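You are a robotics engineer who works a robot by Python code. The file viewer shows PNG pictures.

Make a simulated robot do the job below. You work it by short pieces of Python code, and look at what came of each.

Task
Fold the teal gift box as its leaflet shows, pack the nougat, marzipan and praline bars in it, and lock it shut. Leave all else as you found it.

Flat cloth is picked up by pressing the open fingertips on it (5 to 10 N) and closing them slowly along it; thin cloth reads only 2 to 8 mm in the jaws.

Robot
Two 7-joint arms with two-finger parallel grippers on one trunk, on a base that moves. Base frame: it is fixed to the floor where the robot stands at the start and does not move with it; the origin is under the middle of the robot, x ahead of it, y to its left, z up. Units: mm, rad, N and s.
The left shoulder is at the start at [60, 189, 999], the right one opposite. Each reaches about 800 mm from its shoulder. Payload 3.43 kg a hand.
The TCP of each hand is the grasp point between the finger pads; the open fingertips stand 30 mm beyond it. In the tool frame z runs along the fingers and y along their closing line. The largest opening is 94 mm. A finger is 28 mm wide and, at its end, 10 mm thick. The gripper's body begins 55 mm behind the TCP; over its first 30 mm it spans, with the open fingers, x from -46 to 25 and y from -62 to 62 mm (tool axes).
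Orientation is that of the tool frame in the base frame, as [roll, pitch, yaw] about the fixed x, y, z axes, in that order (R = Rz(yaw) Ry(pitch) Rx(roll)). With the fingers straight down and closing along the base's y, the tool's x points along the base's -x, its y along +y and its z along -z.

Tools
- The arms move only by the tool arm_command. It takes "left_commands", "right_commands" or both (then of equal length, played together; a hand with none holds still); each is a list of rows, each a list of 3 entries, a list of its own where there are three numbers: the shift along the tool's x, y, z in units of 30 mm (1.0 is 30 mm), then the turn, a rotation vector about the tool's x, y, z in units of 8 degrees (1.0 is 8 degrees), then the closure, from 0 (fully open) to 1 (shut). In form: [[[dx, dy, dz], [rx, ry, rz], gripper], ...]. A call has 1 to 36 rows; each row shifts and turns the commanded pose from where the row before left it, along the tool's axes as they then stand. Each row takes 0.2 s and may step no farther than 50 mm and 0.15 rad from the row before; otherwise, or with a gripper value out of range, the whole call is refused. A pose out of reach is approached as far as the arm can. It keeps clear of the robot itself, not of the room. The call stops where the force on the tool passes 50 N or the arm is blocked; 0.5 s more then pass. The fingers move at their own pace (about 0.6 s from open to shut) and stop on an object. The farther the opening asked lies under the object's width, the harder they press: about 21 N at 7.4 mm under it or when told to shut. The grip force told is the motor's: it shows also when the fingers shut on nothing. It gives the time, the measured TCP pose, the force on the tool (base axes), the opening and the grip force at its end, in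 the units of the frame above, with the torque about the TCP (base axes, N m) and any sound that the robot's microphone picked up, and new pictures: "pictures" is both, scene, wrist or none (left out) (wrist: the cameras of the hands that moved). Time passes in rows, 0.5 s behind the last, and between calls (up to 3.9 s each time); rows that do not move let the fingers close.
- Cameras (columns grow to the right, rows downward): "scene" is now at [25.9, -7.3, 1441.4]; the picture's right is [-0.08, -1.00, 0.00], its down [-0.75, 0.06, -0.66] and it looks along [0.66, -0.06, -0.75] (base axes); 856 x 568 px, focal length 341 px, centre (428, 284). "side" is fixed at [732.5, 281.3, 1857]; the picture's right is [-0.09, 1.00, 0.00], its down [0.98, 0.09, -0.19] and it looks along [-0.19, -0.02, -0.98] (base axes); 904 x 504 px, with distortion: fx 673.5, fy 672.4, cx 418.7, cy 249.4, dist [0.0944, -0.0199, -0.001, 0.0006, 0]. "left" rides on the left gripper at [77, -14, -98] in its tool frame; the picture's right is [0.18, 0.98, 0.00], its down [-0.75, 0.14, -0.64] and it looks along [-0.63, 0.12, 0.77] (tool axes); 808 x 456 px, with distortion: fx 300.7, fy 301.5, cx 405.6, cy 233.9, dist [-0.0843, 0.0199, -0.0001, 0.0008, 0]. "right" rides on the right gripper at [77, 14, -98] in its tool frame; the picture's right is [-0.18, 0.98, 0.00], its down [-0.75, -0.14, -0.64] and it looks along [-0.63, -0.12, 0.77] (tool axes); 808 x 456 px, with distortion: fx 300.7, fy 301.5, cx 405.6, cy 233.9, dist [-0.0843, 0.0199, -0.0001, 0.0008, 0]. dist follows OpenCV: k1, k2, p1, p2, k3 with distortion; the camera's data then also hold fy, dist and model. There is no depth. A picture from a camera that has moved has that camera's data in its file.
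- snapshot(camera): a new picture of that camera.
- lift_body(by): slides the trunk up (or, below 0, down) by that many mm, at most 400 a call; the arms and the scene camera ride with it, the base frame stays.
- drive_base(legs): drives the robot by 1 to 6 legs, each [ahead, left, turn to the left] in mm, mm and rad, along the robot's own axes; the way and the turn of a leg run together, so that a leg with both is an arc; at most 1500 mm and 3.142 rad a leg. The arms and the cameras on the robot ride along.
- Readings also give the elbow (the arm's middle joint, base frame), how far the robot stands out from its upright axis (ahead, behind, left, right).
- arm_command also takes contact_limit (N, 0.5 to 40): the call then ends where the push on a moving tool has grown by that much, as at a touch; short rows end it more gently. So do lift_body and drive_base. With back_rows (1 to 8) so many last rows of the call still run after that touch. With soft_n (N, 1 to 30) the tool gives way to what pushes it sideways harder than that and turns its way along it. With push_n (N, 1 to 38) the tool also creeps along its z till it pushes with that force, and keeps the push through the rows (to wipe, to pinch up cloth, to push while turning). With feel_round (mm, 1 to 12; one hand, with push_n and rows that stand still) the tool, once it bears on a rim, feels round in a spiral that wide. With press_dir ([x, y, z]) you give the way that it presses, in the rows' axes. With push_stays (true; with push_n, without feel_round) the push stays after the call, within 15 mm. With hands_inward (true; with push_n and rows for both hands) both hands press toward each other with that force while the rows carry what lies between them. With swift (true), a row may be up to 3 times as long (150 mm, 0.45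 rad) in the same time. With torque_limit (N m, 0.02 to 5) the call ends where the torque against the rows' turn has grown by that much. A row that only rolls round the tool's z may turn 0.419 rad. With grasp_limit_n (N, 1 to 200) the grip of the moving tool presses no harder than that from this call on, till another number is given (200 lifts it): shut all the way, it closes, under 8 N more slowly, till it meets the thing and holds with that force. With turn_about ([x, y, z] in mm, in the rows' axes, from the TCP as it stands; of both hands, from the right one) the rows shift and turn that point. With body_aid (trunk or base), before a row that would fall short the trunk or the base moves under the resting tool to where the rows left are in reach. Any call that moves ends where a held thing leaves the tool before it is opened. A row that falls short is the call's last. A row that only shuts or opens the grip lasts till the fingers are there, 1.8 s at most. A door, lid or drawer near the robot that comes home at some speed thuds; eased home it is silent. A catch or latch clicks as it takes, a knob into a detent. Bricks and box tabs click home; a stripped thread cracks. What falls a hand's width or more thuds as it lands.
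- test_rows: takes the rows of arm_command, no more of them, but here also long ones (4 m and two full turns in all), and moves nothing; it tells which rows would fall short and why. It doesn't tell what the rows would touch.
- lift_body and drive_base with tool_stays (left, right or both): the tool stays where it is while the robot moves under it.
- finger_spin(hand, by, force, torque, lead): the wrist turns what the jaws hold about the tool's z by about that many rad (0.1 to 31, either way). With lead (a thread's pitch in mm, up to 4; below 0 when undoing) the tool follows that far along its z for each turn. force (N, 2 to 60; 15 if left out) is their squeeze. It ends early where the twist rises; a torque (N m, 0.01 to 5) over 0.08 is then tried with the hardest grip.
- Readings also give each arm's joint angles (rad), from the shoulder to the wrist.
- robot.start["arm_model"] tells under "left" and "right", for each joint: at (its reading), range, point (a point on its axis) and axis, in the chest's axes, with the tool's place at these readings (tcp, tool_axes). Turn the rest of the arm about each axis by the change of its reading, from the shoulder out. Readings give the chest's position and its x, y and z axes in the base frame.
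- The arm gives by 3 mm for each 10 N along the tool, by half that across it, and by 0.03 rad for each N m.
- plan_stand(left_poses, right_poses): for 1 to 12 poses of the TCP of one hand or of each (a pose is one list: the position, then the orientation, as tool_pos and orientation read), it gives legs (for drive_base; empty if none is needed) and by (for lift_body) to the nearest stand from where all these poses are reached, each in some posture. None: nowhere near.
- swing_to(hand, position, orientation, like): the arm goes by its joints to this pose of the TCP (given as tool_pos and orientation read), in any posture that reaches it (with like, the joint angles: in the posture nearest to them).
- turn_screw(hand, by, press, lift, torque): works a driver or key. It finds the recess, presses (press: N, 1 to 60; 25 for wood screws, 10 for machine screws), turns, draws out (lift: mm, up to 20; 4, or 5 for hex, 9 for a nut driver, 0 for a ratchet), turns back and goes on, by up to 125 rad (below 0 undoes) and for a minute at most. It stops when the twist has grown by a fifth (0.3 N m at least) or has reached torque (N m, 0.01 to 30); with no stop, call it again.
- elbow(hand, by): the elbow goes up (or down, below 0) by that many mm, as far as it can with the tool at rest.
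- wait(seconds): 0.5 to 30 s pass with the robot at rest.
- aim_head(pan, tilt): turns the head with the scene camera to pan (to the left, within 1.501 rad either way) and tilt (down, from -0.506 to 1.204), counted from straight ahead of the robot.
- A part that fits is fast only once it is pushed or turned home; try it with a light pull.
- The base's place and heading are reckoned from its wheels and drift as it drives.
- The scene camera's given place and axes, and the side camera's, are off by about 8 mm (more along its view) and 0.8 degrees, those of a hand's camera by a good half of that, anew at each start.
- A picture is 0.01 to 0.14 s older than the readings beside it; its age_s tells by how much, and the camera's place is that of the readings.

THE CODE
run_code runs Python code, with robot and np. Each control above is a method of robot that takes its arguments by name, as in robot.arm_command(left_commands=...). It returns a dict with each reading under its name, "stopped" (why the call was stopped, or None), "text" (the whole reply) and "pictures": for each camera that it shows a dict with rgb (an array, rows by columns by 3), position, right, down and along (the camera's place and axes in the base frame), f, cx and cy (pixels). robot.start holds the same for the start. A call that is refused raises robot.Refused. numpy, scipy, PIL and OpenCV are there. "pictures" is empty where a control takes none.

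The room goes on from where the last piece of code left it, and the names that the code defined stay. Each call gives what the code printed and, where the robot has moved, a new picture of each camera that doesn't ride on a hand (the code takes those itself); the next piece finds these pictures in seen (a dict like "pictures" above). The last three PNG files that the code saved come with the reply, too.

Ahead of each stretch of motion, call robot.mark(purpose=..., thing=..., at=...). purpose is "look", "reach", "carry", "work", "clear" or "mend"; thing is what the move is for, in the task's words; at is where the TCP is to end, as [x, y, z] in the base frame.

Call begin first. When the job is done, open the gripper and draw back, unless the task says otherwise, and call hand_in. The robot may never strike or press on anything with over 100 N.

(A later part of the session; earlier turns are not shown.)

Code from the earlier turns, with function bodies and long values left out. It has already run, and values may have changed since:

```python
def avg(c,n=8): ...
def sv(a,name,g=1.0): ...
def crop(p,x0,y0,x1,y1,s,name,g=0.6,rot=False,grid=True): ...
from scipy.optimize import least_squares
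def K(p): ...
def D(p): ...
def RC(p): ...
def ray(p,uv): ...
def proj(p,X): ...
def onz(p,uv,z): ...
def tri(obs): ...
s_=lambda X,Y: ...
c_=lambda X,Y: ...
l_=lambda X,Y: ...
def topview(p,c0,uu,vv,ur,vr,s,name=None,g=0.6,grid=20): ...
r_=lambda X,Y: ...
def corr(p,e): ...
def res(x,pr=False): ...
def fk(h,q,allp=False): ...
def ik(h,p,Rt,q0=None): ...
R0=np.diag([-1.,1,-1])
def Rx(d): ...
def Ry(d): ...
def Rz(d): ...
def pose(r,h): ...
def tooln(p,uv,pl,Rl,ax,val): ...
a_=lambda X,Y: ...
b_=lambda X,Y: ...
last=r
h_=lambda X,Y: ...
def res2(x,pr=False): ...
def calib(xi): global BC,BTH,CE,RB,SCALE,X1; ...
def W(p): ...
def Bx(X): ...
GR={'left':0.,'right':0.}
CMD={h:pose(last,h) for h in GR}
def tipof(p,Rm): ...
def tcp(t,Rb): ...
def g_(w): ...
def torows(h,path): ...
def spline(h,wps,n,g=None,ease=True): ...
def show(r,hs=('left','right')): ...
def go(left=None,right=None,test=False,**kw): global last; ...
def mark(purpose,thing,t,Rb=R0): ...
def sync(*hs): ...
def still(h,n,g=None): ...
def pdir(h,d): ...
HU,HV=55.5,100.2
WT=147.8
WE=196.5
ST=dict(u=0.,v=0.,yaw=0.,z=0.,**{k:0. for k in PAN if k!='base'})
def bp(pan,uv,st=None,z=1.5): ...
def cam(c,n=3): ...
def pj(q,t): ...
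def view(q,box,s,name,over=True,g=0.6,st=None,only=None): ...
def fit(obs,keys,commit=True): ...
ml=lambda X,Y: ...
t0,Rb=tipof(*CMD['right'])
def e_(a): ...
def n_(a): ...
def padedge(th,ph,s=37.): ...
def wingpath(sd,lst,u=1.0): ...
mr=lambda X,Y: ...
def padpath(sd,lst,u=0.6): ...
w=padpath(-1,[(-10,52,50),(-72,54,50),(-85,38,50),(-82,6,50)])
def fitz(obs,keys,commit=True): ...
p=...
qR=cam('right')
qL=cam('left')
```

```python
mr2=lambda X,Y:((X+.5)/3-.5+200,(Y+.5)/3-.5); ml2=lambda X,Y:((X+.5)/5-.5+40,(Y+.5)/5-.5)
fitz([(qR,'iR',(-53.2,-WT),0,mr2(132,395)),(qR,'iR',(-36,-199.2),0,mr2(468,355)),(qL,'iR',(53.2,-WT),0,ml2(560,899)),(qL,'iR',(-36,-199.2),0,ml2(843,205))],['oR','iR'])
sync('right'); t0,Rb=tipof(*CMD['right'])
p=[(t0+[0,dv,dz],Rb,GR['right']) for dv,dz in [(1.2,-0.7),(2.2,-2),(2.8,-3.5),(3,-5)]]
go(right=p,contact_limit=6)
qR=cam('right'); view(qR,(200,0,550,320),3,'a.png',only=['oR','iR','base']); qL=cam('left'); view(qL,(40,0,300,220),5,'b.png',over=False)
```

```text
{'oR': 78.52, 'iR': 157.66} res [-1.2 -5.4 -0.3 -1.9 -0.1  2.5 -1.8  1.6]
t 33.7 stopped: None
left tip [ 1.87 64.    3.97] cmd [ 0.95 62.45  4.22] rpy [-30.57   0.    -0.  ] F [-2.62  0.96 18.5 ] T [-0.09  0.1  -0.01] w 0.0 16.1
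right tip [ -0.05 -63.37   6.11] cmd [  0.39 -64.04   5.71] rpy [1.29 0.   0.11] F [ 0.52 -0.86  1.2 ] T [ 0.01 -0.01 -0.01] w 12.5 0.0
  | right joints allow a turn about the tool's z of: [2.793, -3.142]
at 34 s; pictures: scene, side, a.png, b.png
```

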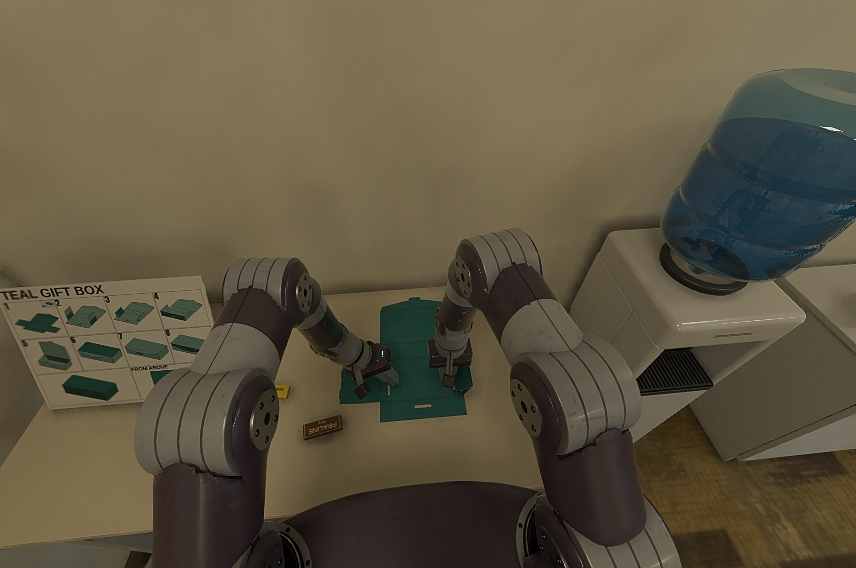

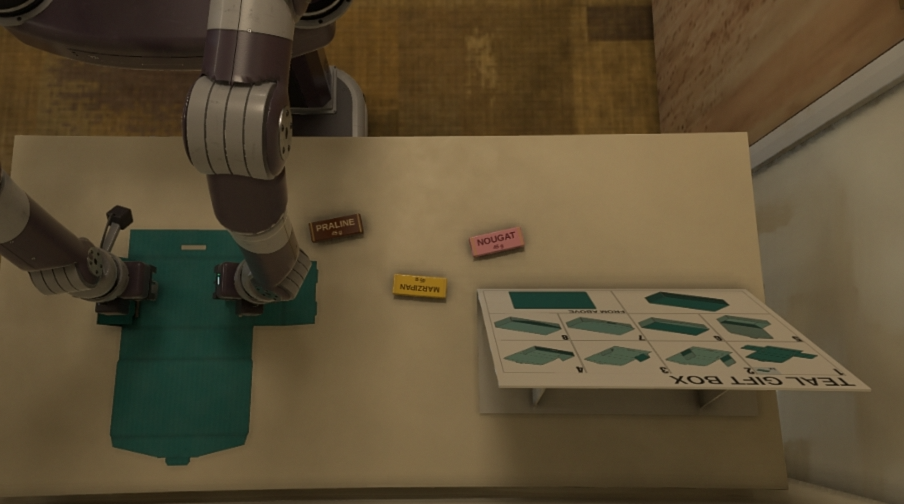

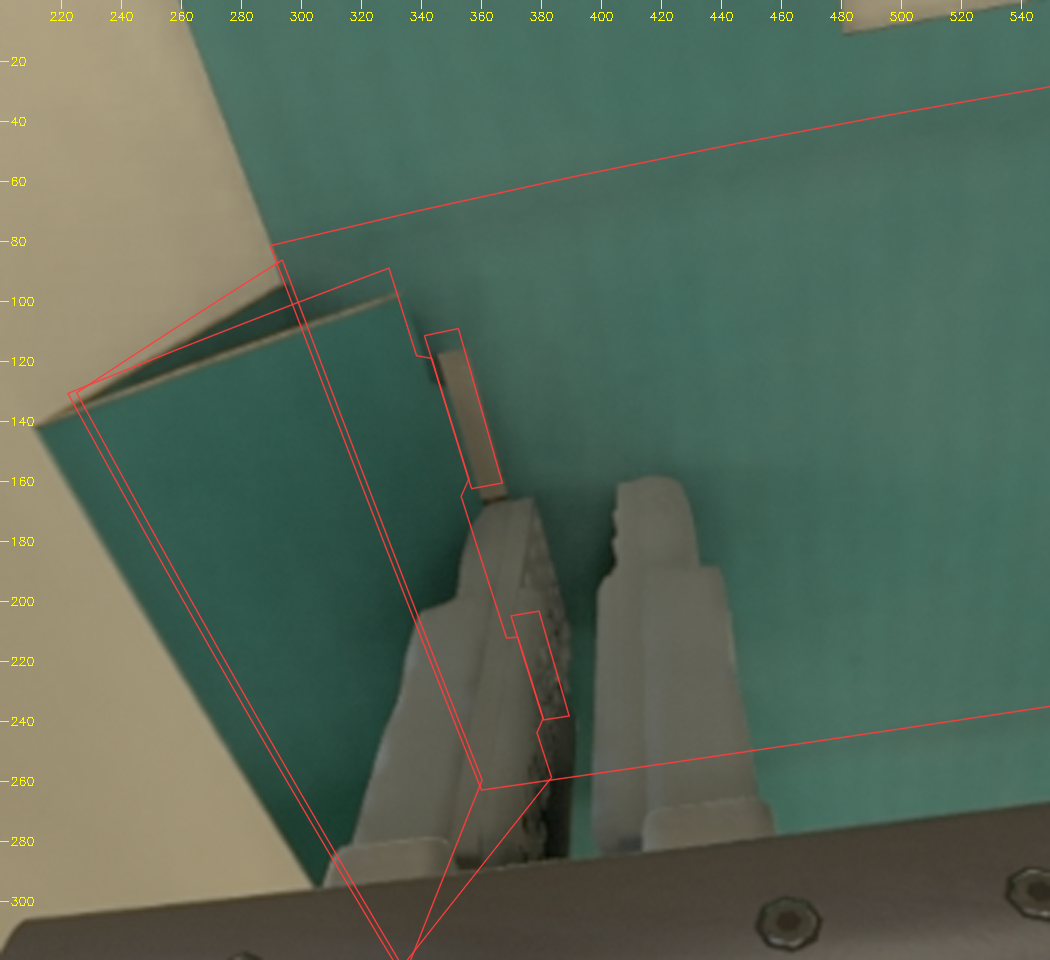

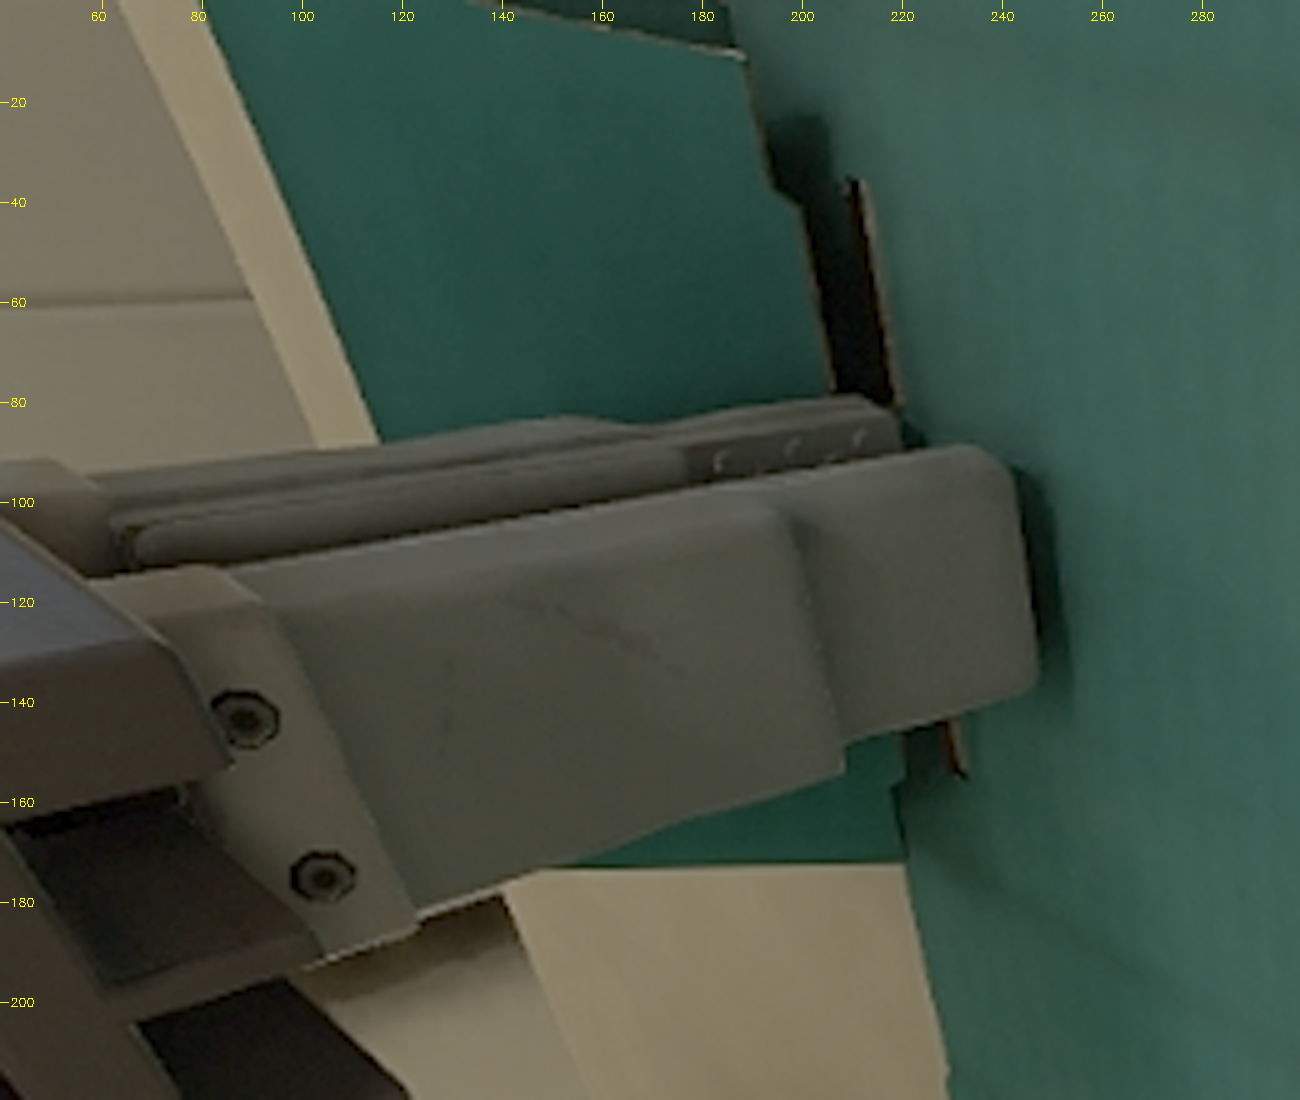

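```python
sync('right')
w=padpath(-1,[(44,22,12),(42,58,12),(0,64,30),(-24,60,44)],u=1.5)
p=spline('right',[(a[0],a[1]) for a in w],8,g=lambda s: g_(12) if s<0.5 else g_(44))
mark('mend','teal gift box, right inner panel',p[-1][0],Rb)
go(right=p)
ST.update(oR=70,iR=105)
qR=cam('right'); mr3=view(qR,(250,0,600,320),3,'a.png',only=['oR','iR','base']); qL=cam('left'); ml3=view(qL,(0,0,300,240),4,'b.png',only=['oR','iR','base'])
```

```text
t 36.1 stopped: None
left tip [ 1.93 64.04  3.94] cmd [ 0.95 62.45  4.22] rpy [-30.46   0.06  -0.06] F [-2.12  0.91 18.5 ] T [-0.09  0.09 -0.02] w 0.0 16.6
right tip [   3.06 -101.67   60.22] cmd [   1.5  -101.     60.57] rpy [1.87 0.   0.23] F [ 0.07 -0.31  0.5 ] T [ 0.03  0.02 -0.01] w 43.4 0.1
  | right joints allow a turn about the tool's z of: [2.793, -2.967]
at 36 s; pictures: scene, side, a.png, b.png
```

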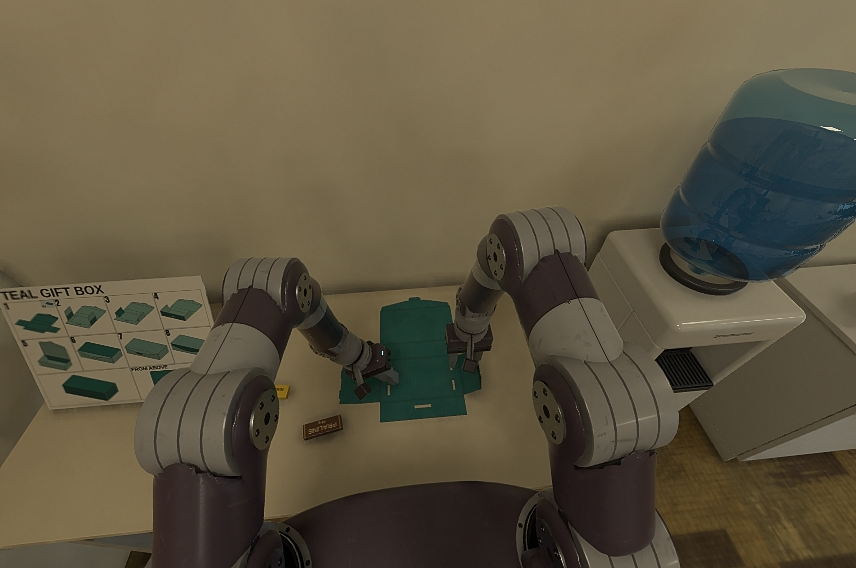

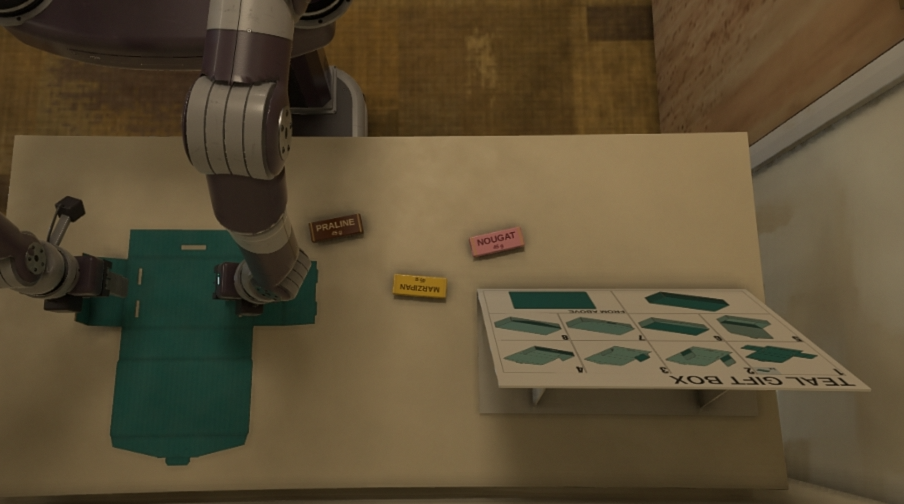

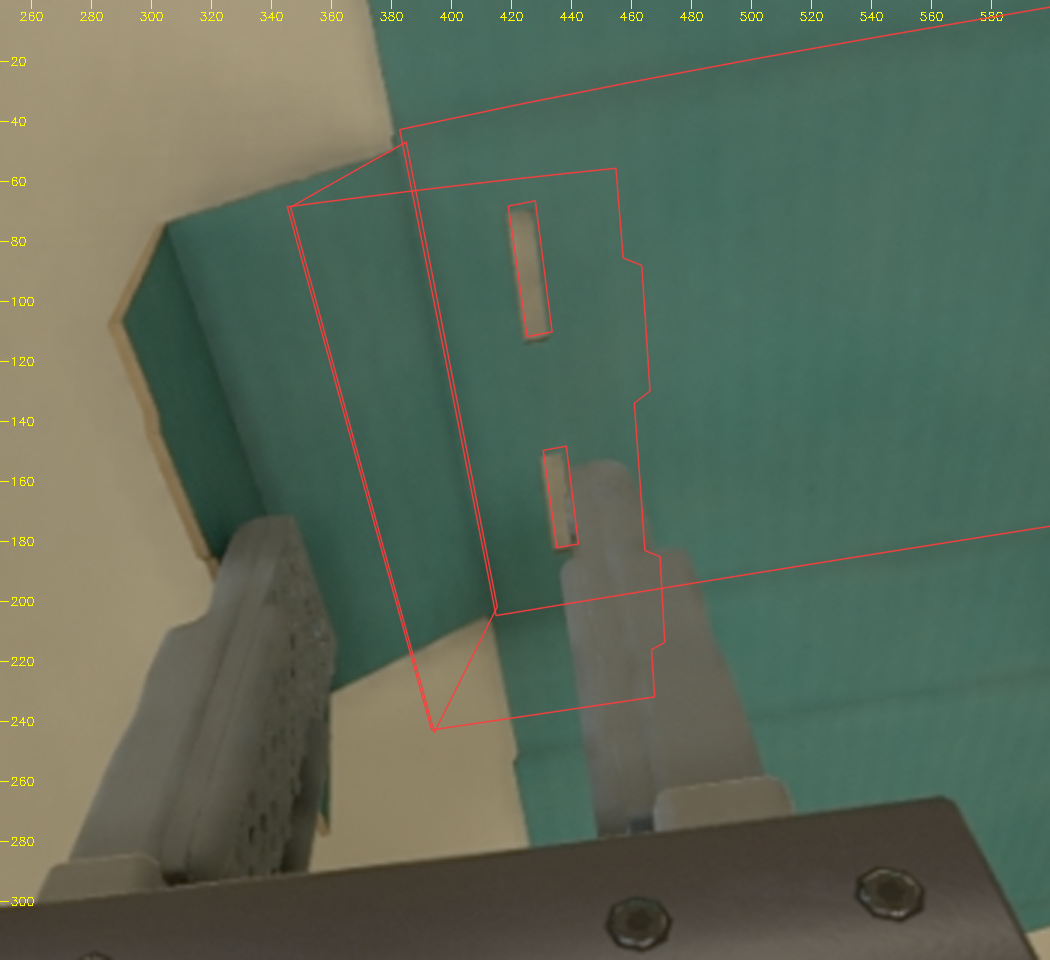

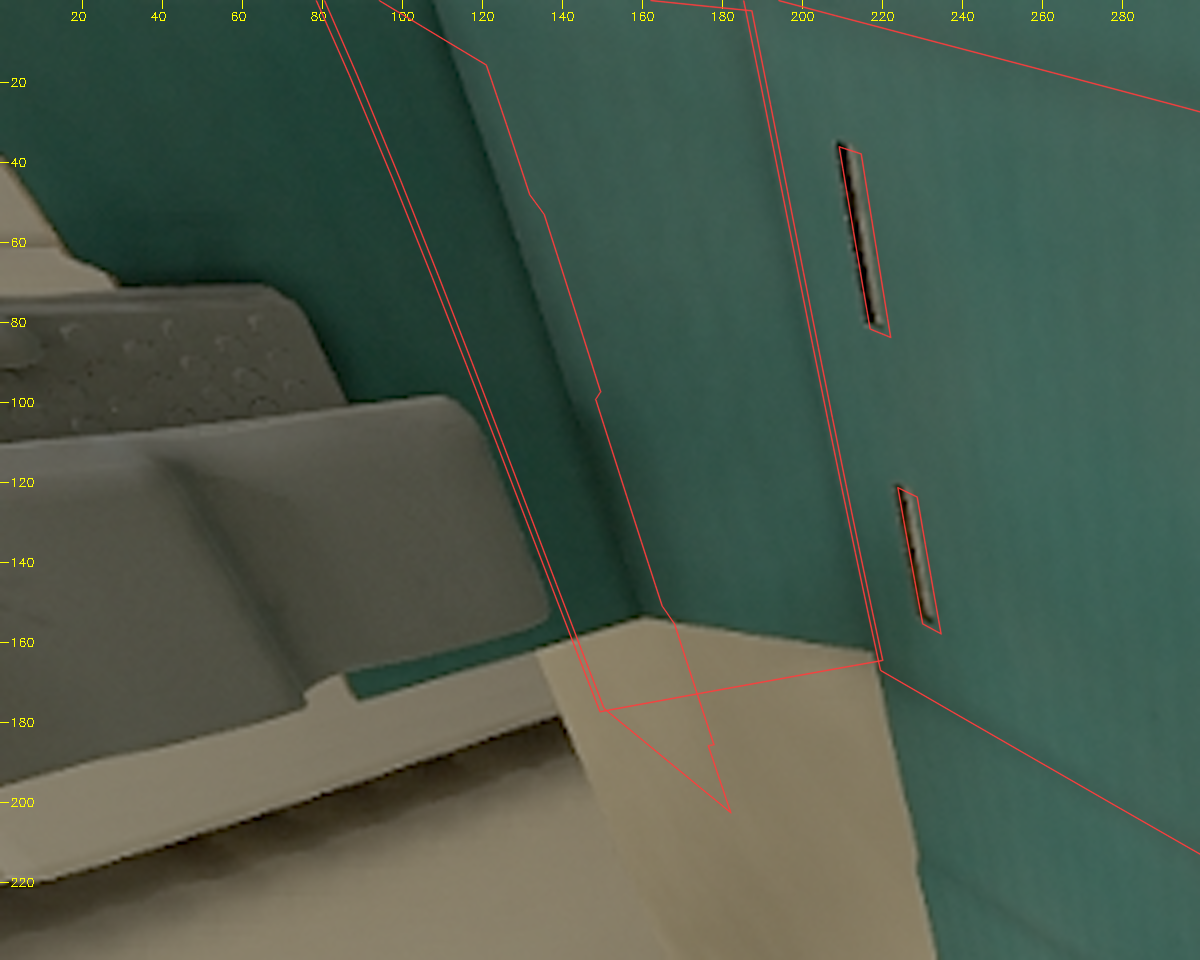

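```python
ST.update(oR=35,iR=60)
fitz([(qR,'iR',(-53.2,-WT),1.5,mr3(166,223)),(qR,'iR',(-50,-WE),1.5,mr3(122,322)),(qL,'iR',(53.2,-WT),1.5,ml3(646,616)),(qL,'iR',(50,-WE),1.5,ml3(357,701))],['oR','iR'])
sync('right')
w=padpath(-1,[(-20,80,44),(-24,96,44)],u=1.5)
p=spline('right',[(a[0],a[1]) for a in w],3)
mark('mend','teal gift box, right inner panel',p[-1][0],Rb)
go(right=p)
ST.update(oR=60,iR=85)
qR=cam('right'); mr3=view(qR,(250,0,600,320),3,'a.png',only=['oR','iR','base']); qL=cam('left'); ml3=view(qL,(0,0,300,240),4,'b.png',only=['oR','iR','base'])
```

```text
{'oR': 29.82, 'iR': 65.36} res [ 0.4 -2.9 -1.3 -3.9  0.2  2.3 -0.1  1.6]
t 37.1 stopped: None
left tip [ 1.98 64.04  3.94] cmd [ 0.95 62.45  4.22] rpy [-30.46  -0.06  -0.06] F [-2.58  1.36 19.  ] T [-0.08  0.13 -0.01] w 0.0 16.7
right tip [  1.82 -99.29  96.61] cmd [   1.5  -101.     96.57] rpy [ 1.35 -0.17 -0.52] F [-0.02  0.81 -0.6 ] T [0.   0.01 0.01] w 43.4 0.1
  | right joints allow a turn about the tool's z of: [2.793, -2.967]
at 37 s; pictures: scene, side, a.png, b.png
```

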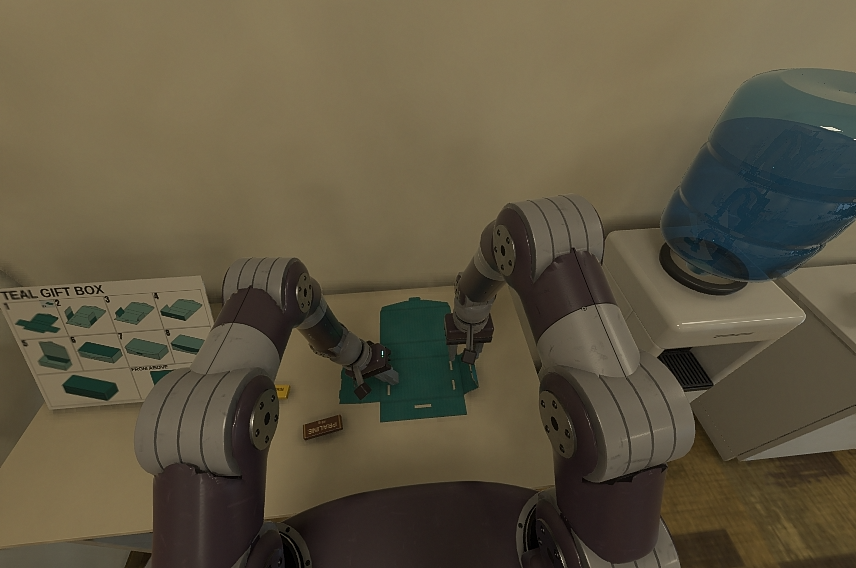

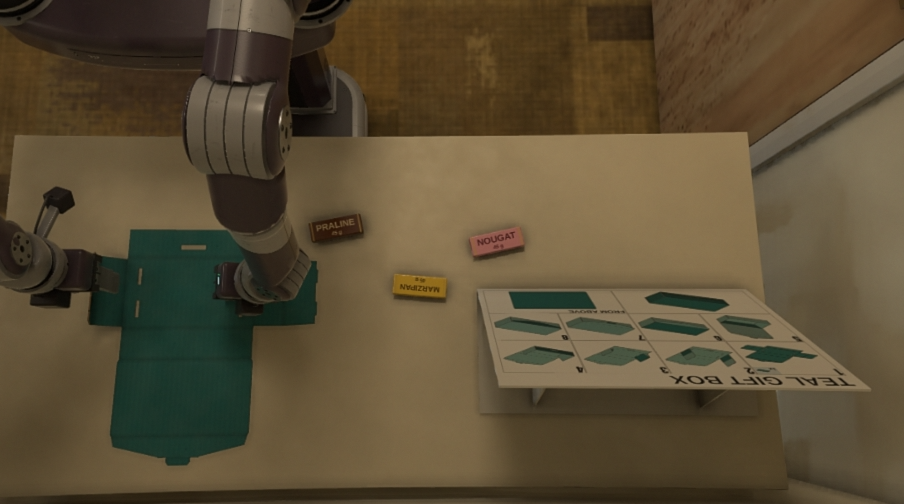

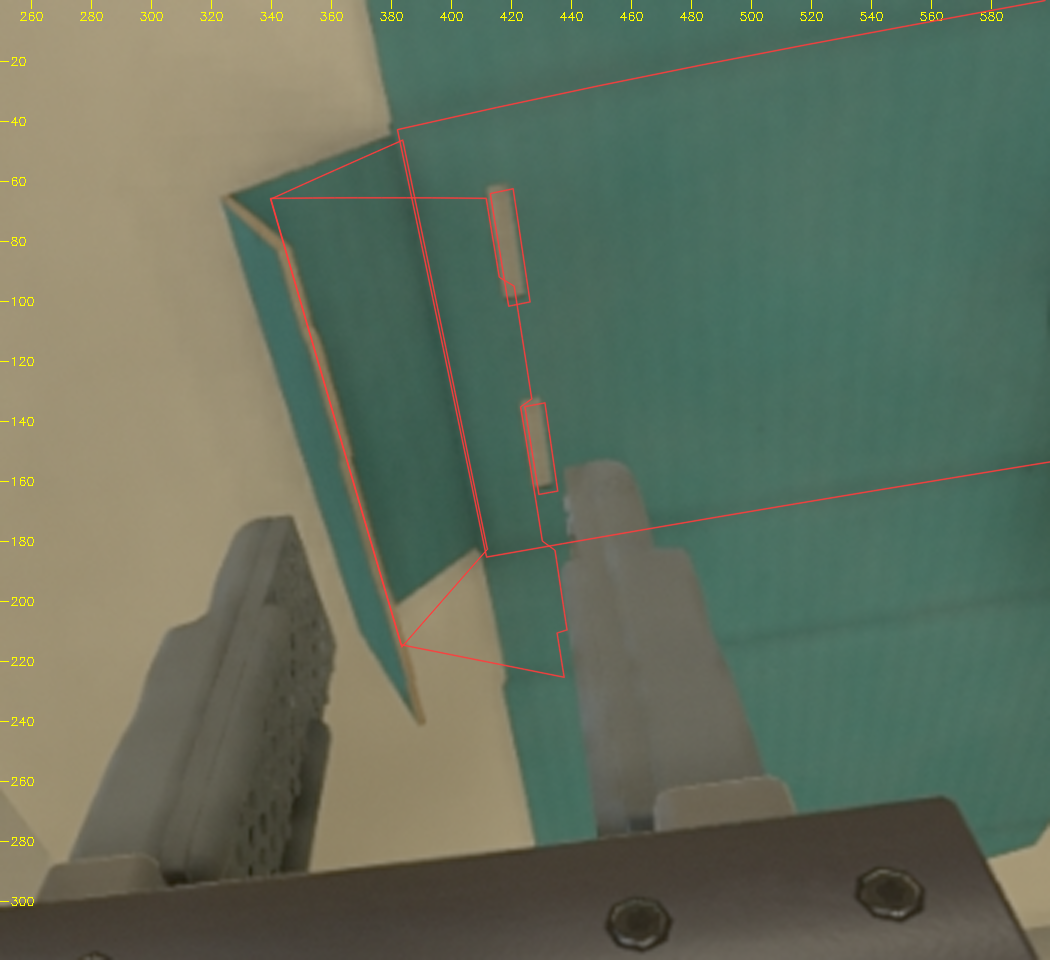

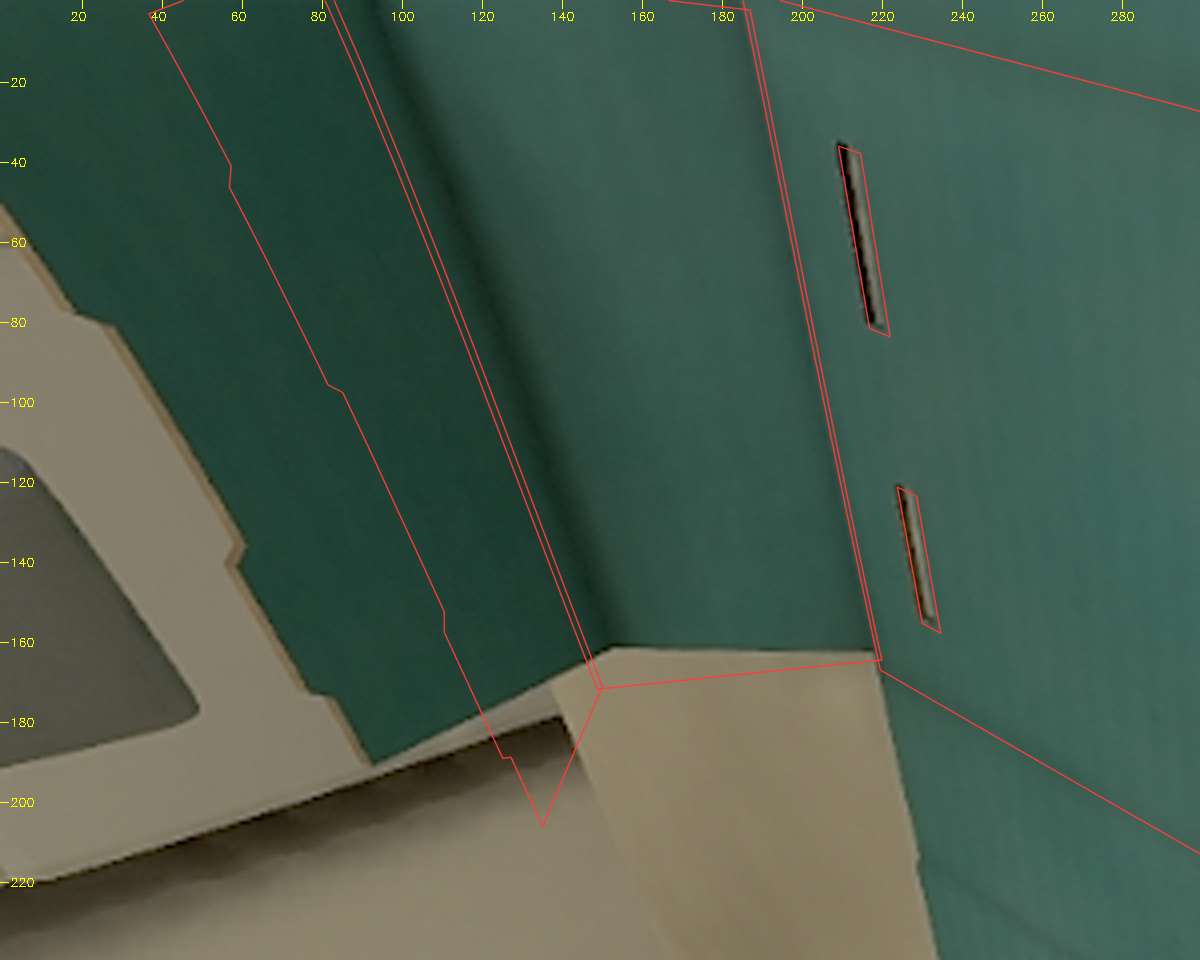

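```python
fitz([(qR,'iR',(-53.2,-WT),0,mr3(221,198)),(qR,'iR',(-50,-WE),1.5,mr3(290,245)),(qL,'iR',(53.2,-WT),1.5,ml3(612,647)),(qL,'iR',(50,-WE),1.5,ml3(374,764))],['oR','iR'])
```

```text
{'oR': 43.7, 'iR': 68.87} res [-0.6  2.1 -0.   2.5  1.3  1.3  0.9  1.2]
at 37 s; pictures: none, as the robot has not moved
```

```python
def ipath(sd,lst,u=1.0):
    out=[]
    for pw,pz,w,tl in lst:
        out.append((np.array([u,ST['v']+sd*(HV-pw+w/2),pz+w/2*np.sin(np.radians(tl))]),Rx(sd*tl)@R0,g_(w)))
    return out
sync('right')
w=ipath(-1,[(-22,94,36,0),(-36,82,36,0),(-34,66,36,0)])
p=spline('right',[(a[0],a[1]) for a in w],5,g=g_(36))
p+=ipath(-1,[(-26,63.5,36,0),(-14.7,63.5,36,0),(-3.3,60.5,36,0),(6,53,36,1),(10,44,36,2),(13,35,36,3),(22,31,36,3),(31,29,36,3)])
mark('work','teal gift box, right inner panel',p[-1][0],Rb)
go(right=p)
ST.update(oR=88,iR=124)
qR=cam('right'); mr3=view(qR,(250,0,600,320),3,'a.png',only=['oR','iR','base']); qL=cam('left'); ml3=view(qL,(0,0,300,240),4,'b.png',only=['oR','iR','base'])
```

```text
t 40.1 stopped: None
left tip [ 1.99 63.99  3.97] cmd [ 0.95 62.45  4.22] rpy [-30.57  -0.11  -0.12] F [-2.11  1.01 18.9 ] T [-0.09  0.1   0.01] w 0.0 16.6
right tip [  0.35 -87.21  29.14] cmd [  1.   -86.    29.94] rpy [-2.9  -0.06 -0.12] F [-0.16 -0.59  0.5 ] T [ 0.03 -0.01 -0.02] w 35.7 0.2
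  | right joints allow a turn about the tool's z of: [2.618, -3.316]
at 40 s; pictures: scene, side, a.png, b.png
```

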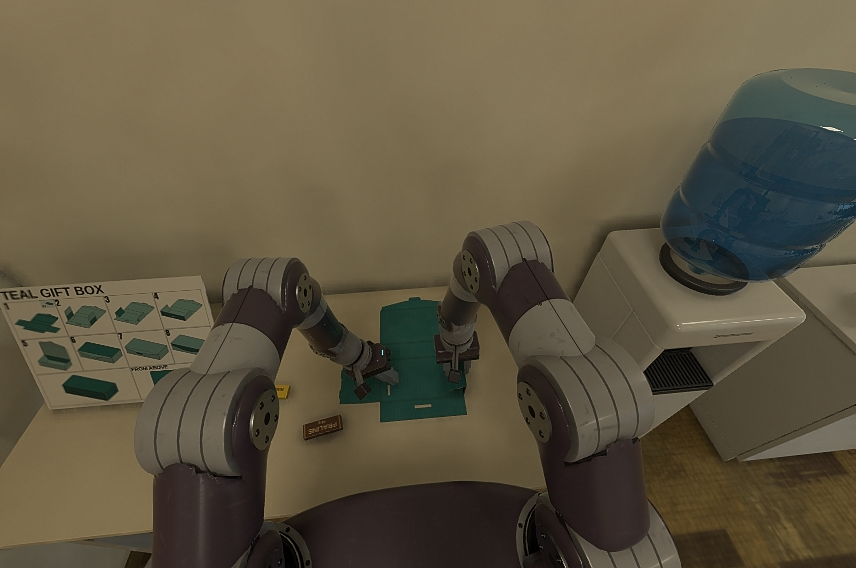

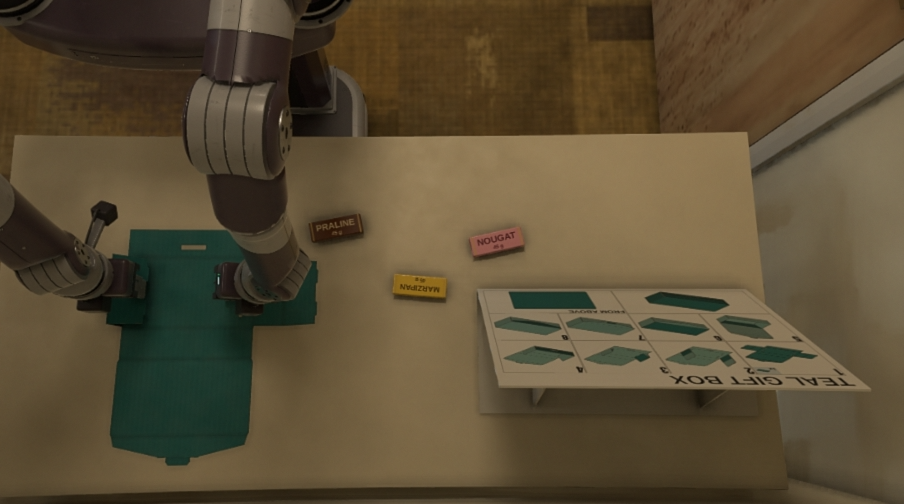

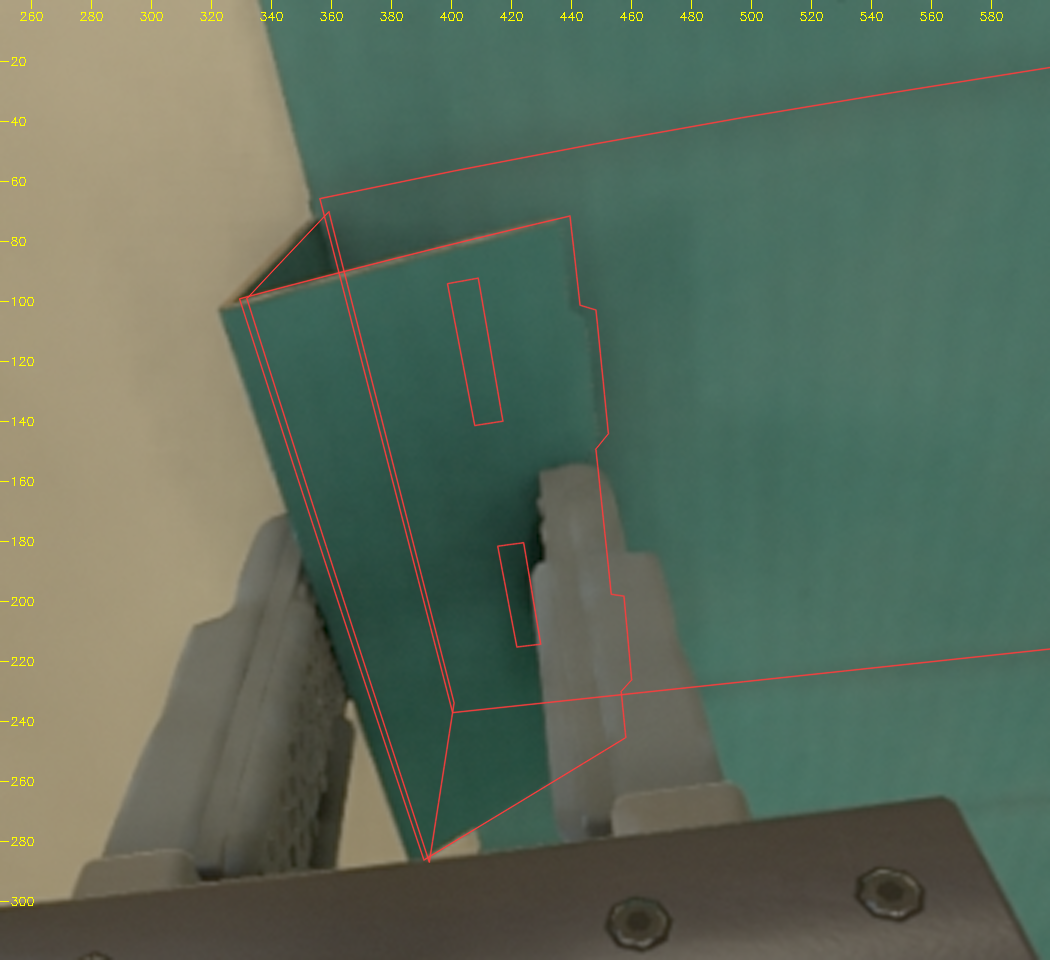

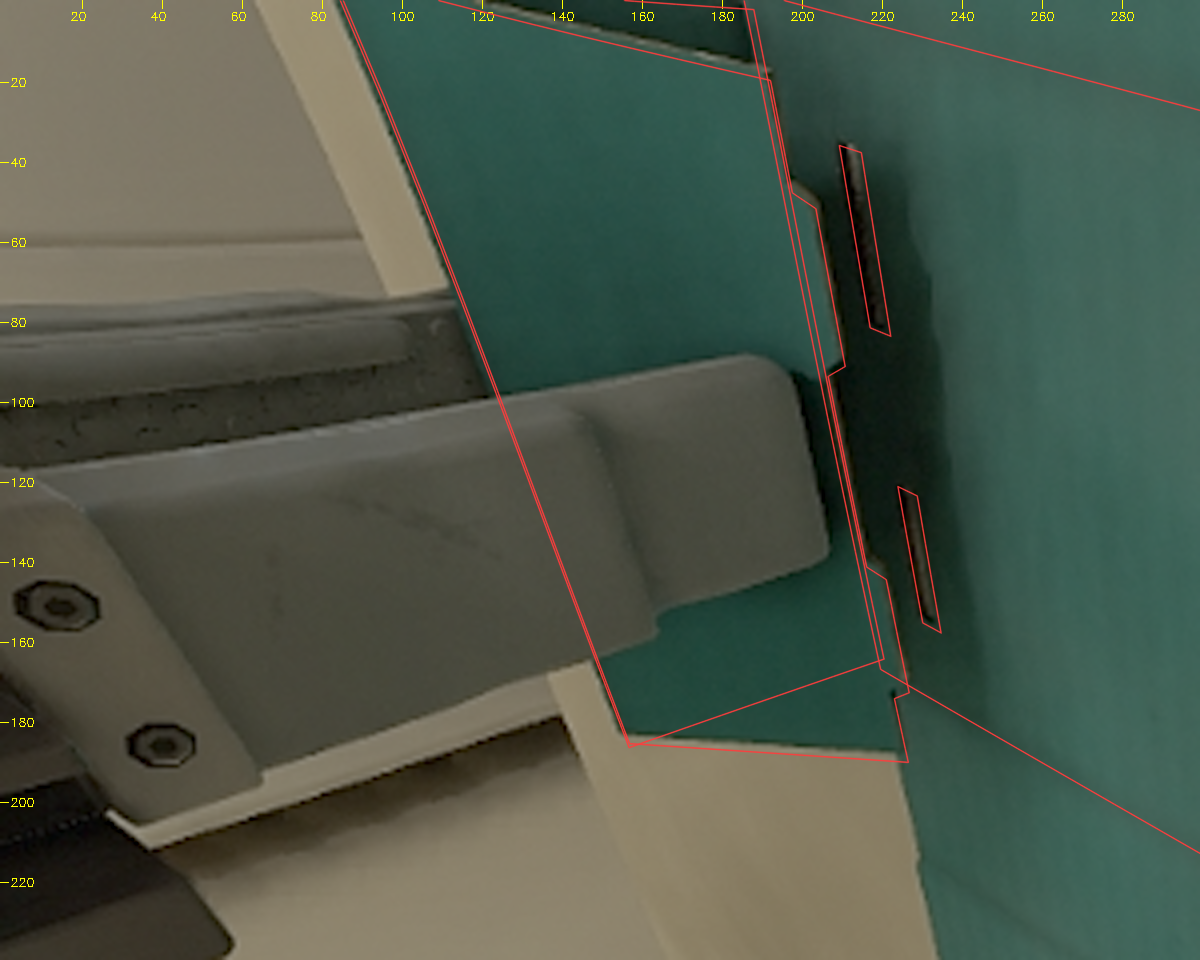

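```python
sync('right')
p=ipath(-1,[(28.8,23.2,32,3),(24.8,18.5,28,3),(21,15.3,24,3),(17.6,13.1,20.5,3),(17.6,13.1,20.5,3)])
mark('work','teal gift box, right inner panel',p[-1][0],Rb)
go(right=p)
ST.update(oR=90.5,iR=156)
qR=cam('right'); mr3=view(qR,(300,40,500,240),5,'a.png',over=False); qL=cam('left'); ml3=view(qL,(40,0,300,220),5,'b.png',over=False)
```

```text
t 41.2 stopped: None
left tip [ 2.02 64.02  4.06] cmd [ 0.95 62.45  4.22] rpy [-30.52  -0.34  -0.  ] F [ 0.79  0.83 17.8 ] T [-0.11  0.03  0.  ] w 0.0 16.4
right tip [  0.69 -90.18  21.26] cmd [  1.   -91.65  13.64] rpy [-3.53 -0.23  0.34] F [-0.84  1.69 20.  ] T [-0.2  -0.01 -0.01] w 20.2 0.6
  | right joints allow a turn about the tool's z of: [2.618, -3.316]
at 41 s; pictures: scene, side, a.png, b.png
```

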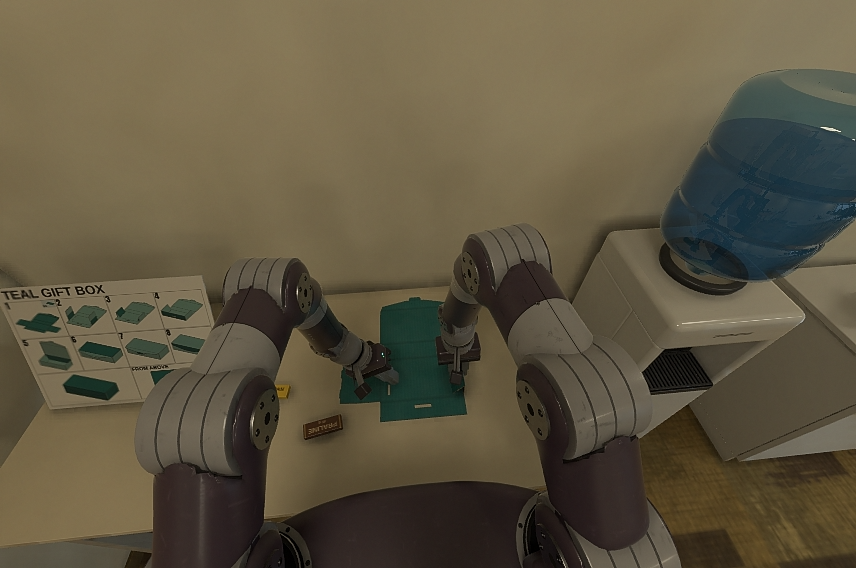

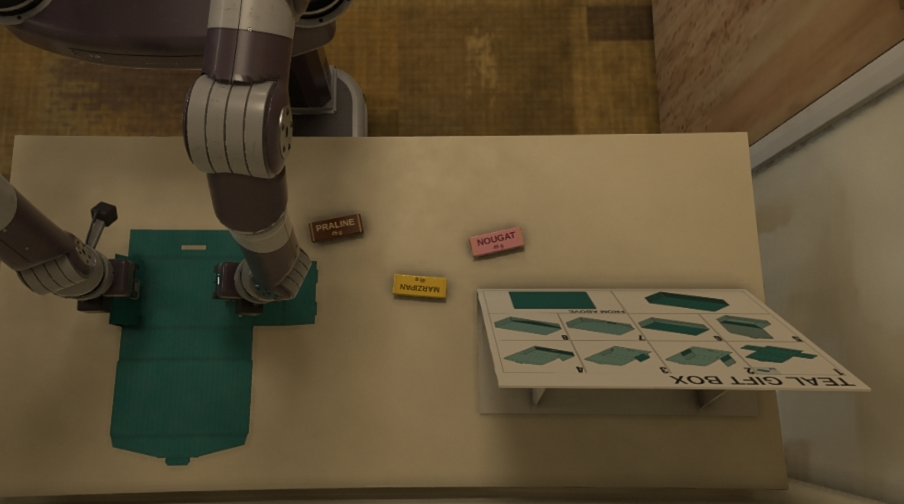

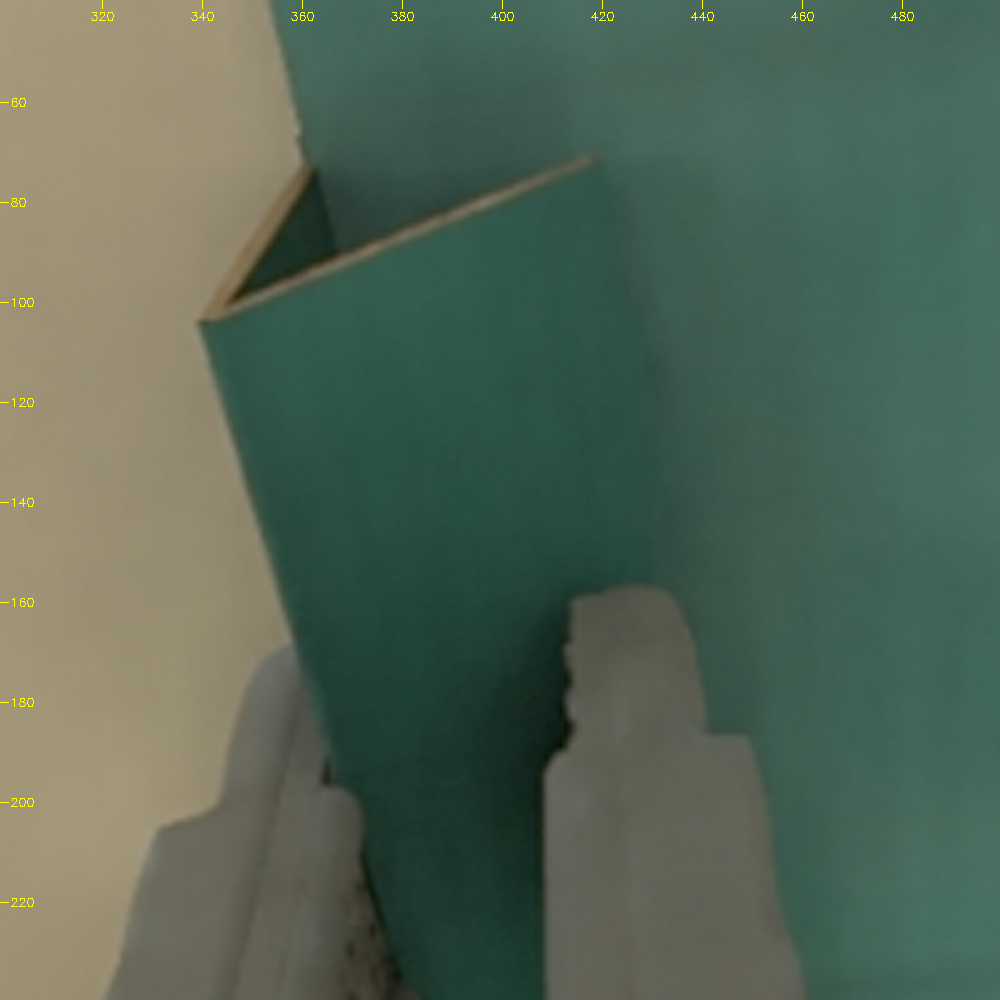

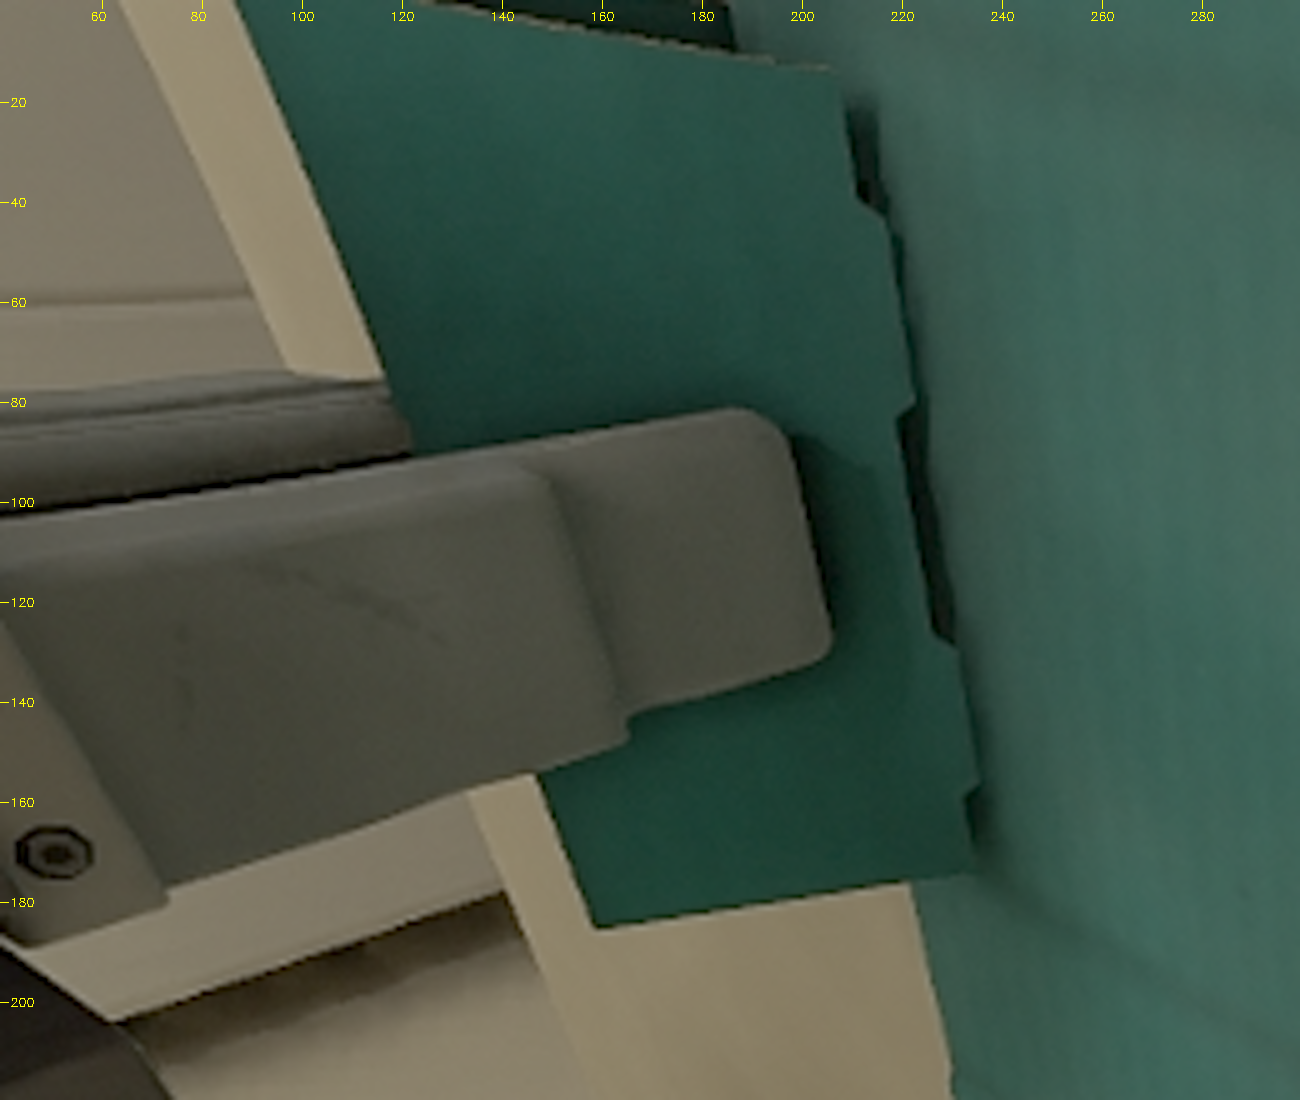

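```python
fitz([(qR,'iR',(-53.2,-WT),0,mr3(212,322)),(qR,'iR',(-50,-WE),0,mr3(600,160)),(qL,'iR',(53.2,-WT),0,ml3(594,929)),(qL,'iR',(-36,-199.2),0,ml3(886,218))],['oR','iR'])
print(bp('iR',(0,-199.2),z=0.75),bp('iR',(0,-WT),z=0.75))
t0,Rb=tipof(*CMD['right'])
p=[(t0+[0,dv,dz],Rb,g_(w)) for dv,dz,w in [(0,5,20.5),(-0.3,8,20.5),(-1.8,8.3,17),(-3.2,8.3,14),(-3.2,8.3,14)]]
mark('work','teal gift box, right inner panel',p[-1][0],Rb)
go(right=p)
qR=cam('right'); mr3=view(qR,(300,40,500,240),5,'a.png',over=False); qL=cam('left'); ml3=view(qL,(40,0,300,220),5,'b.png',over=False)
```

```text
{'oR': 91.3, 'iR': 146.75} res [-2.  -5.  -0.2 -3.   1.5  1.2 -0.1  0.7]
[  0.63 -70.72   4.72] [  0.64 -97.92  48.34]
t 42.3 stopped: None
left tip [ 2.43 63.96  4.66] cmd [ 0.95 62.45  4.22] rpy [-30.52   0.11   0.06] F [-3.06 -0.5  16.9 ] T [-0.09  0.08  0.01] w 0.0 16.8
right tip [  0.4  -95.15  23.64] cmd [  1.   -94.85  21.94] rpy [-3.07  0.11  0.29] F [-0.15  4.54 -0.7 ] T [ 0.14  0.01 -0.04] w 13.9 2.5
  | right joints allow a turn about the tool's z of: [2.618, -3.316]
  | heard: click, click
at 42 s; pictures: scene, side, a.png, b.png
```

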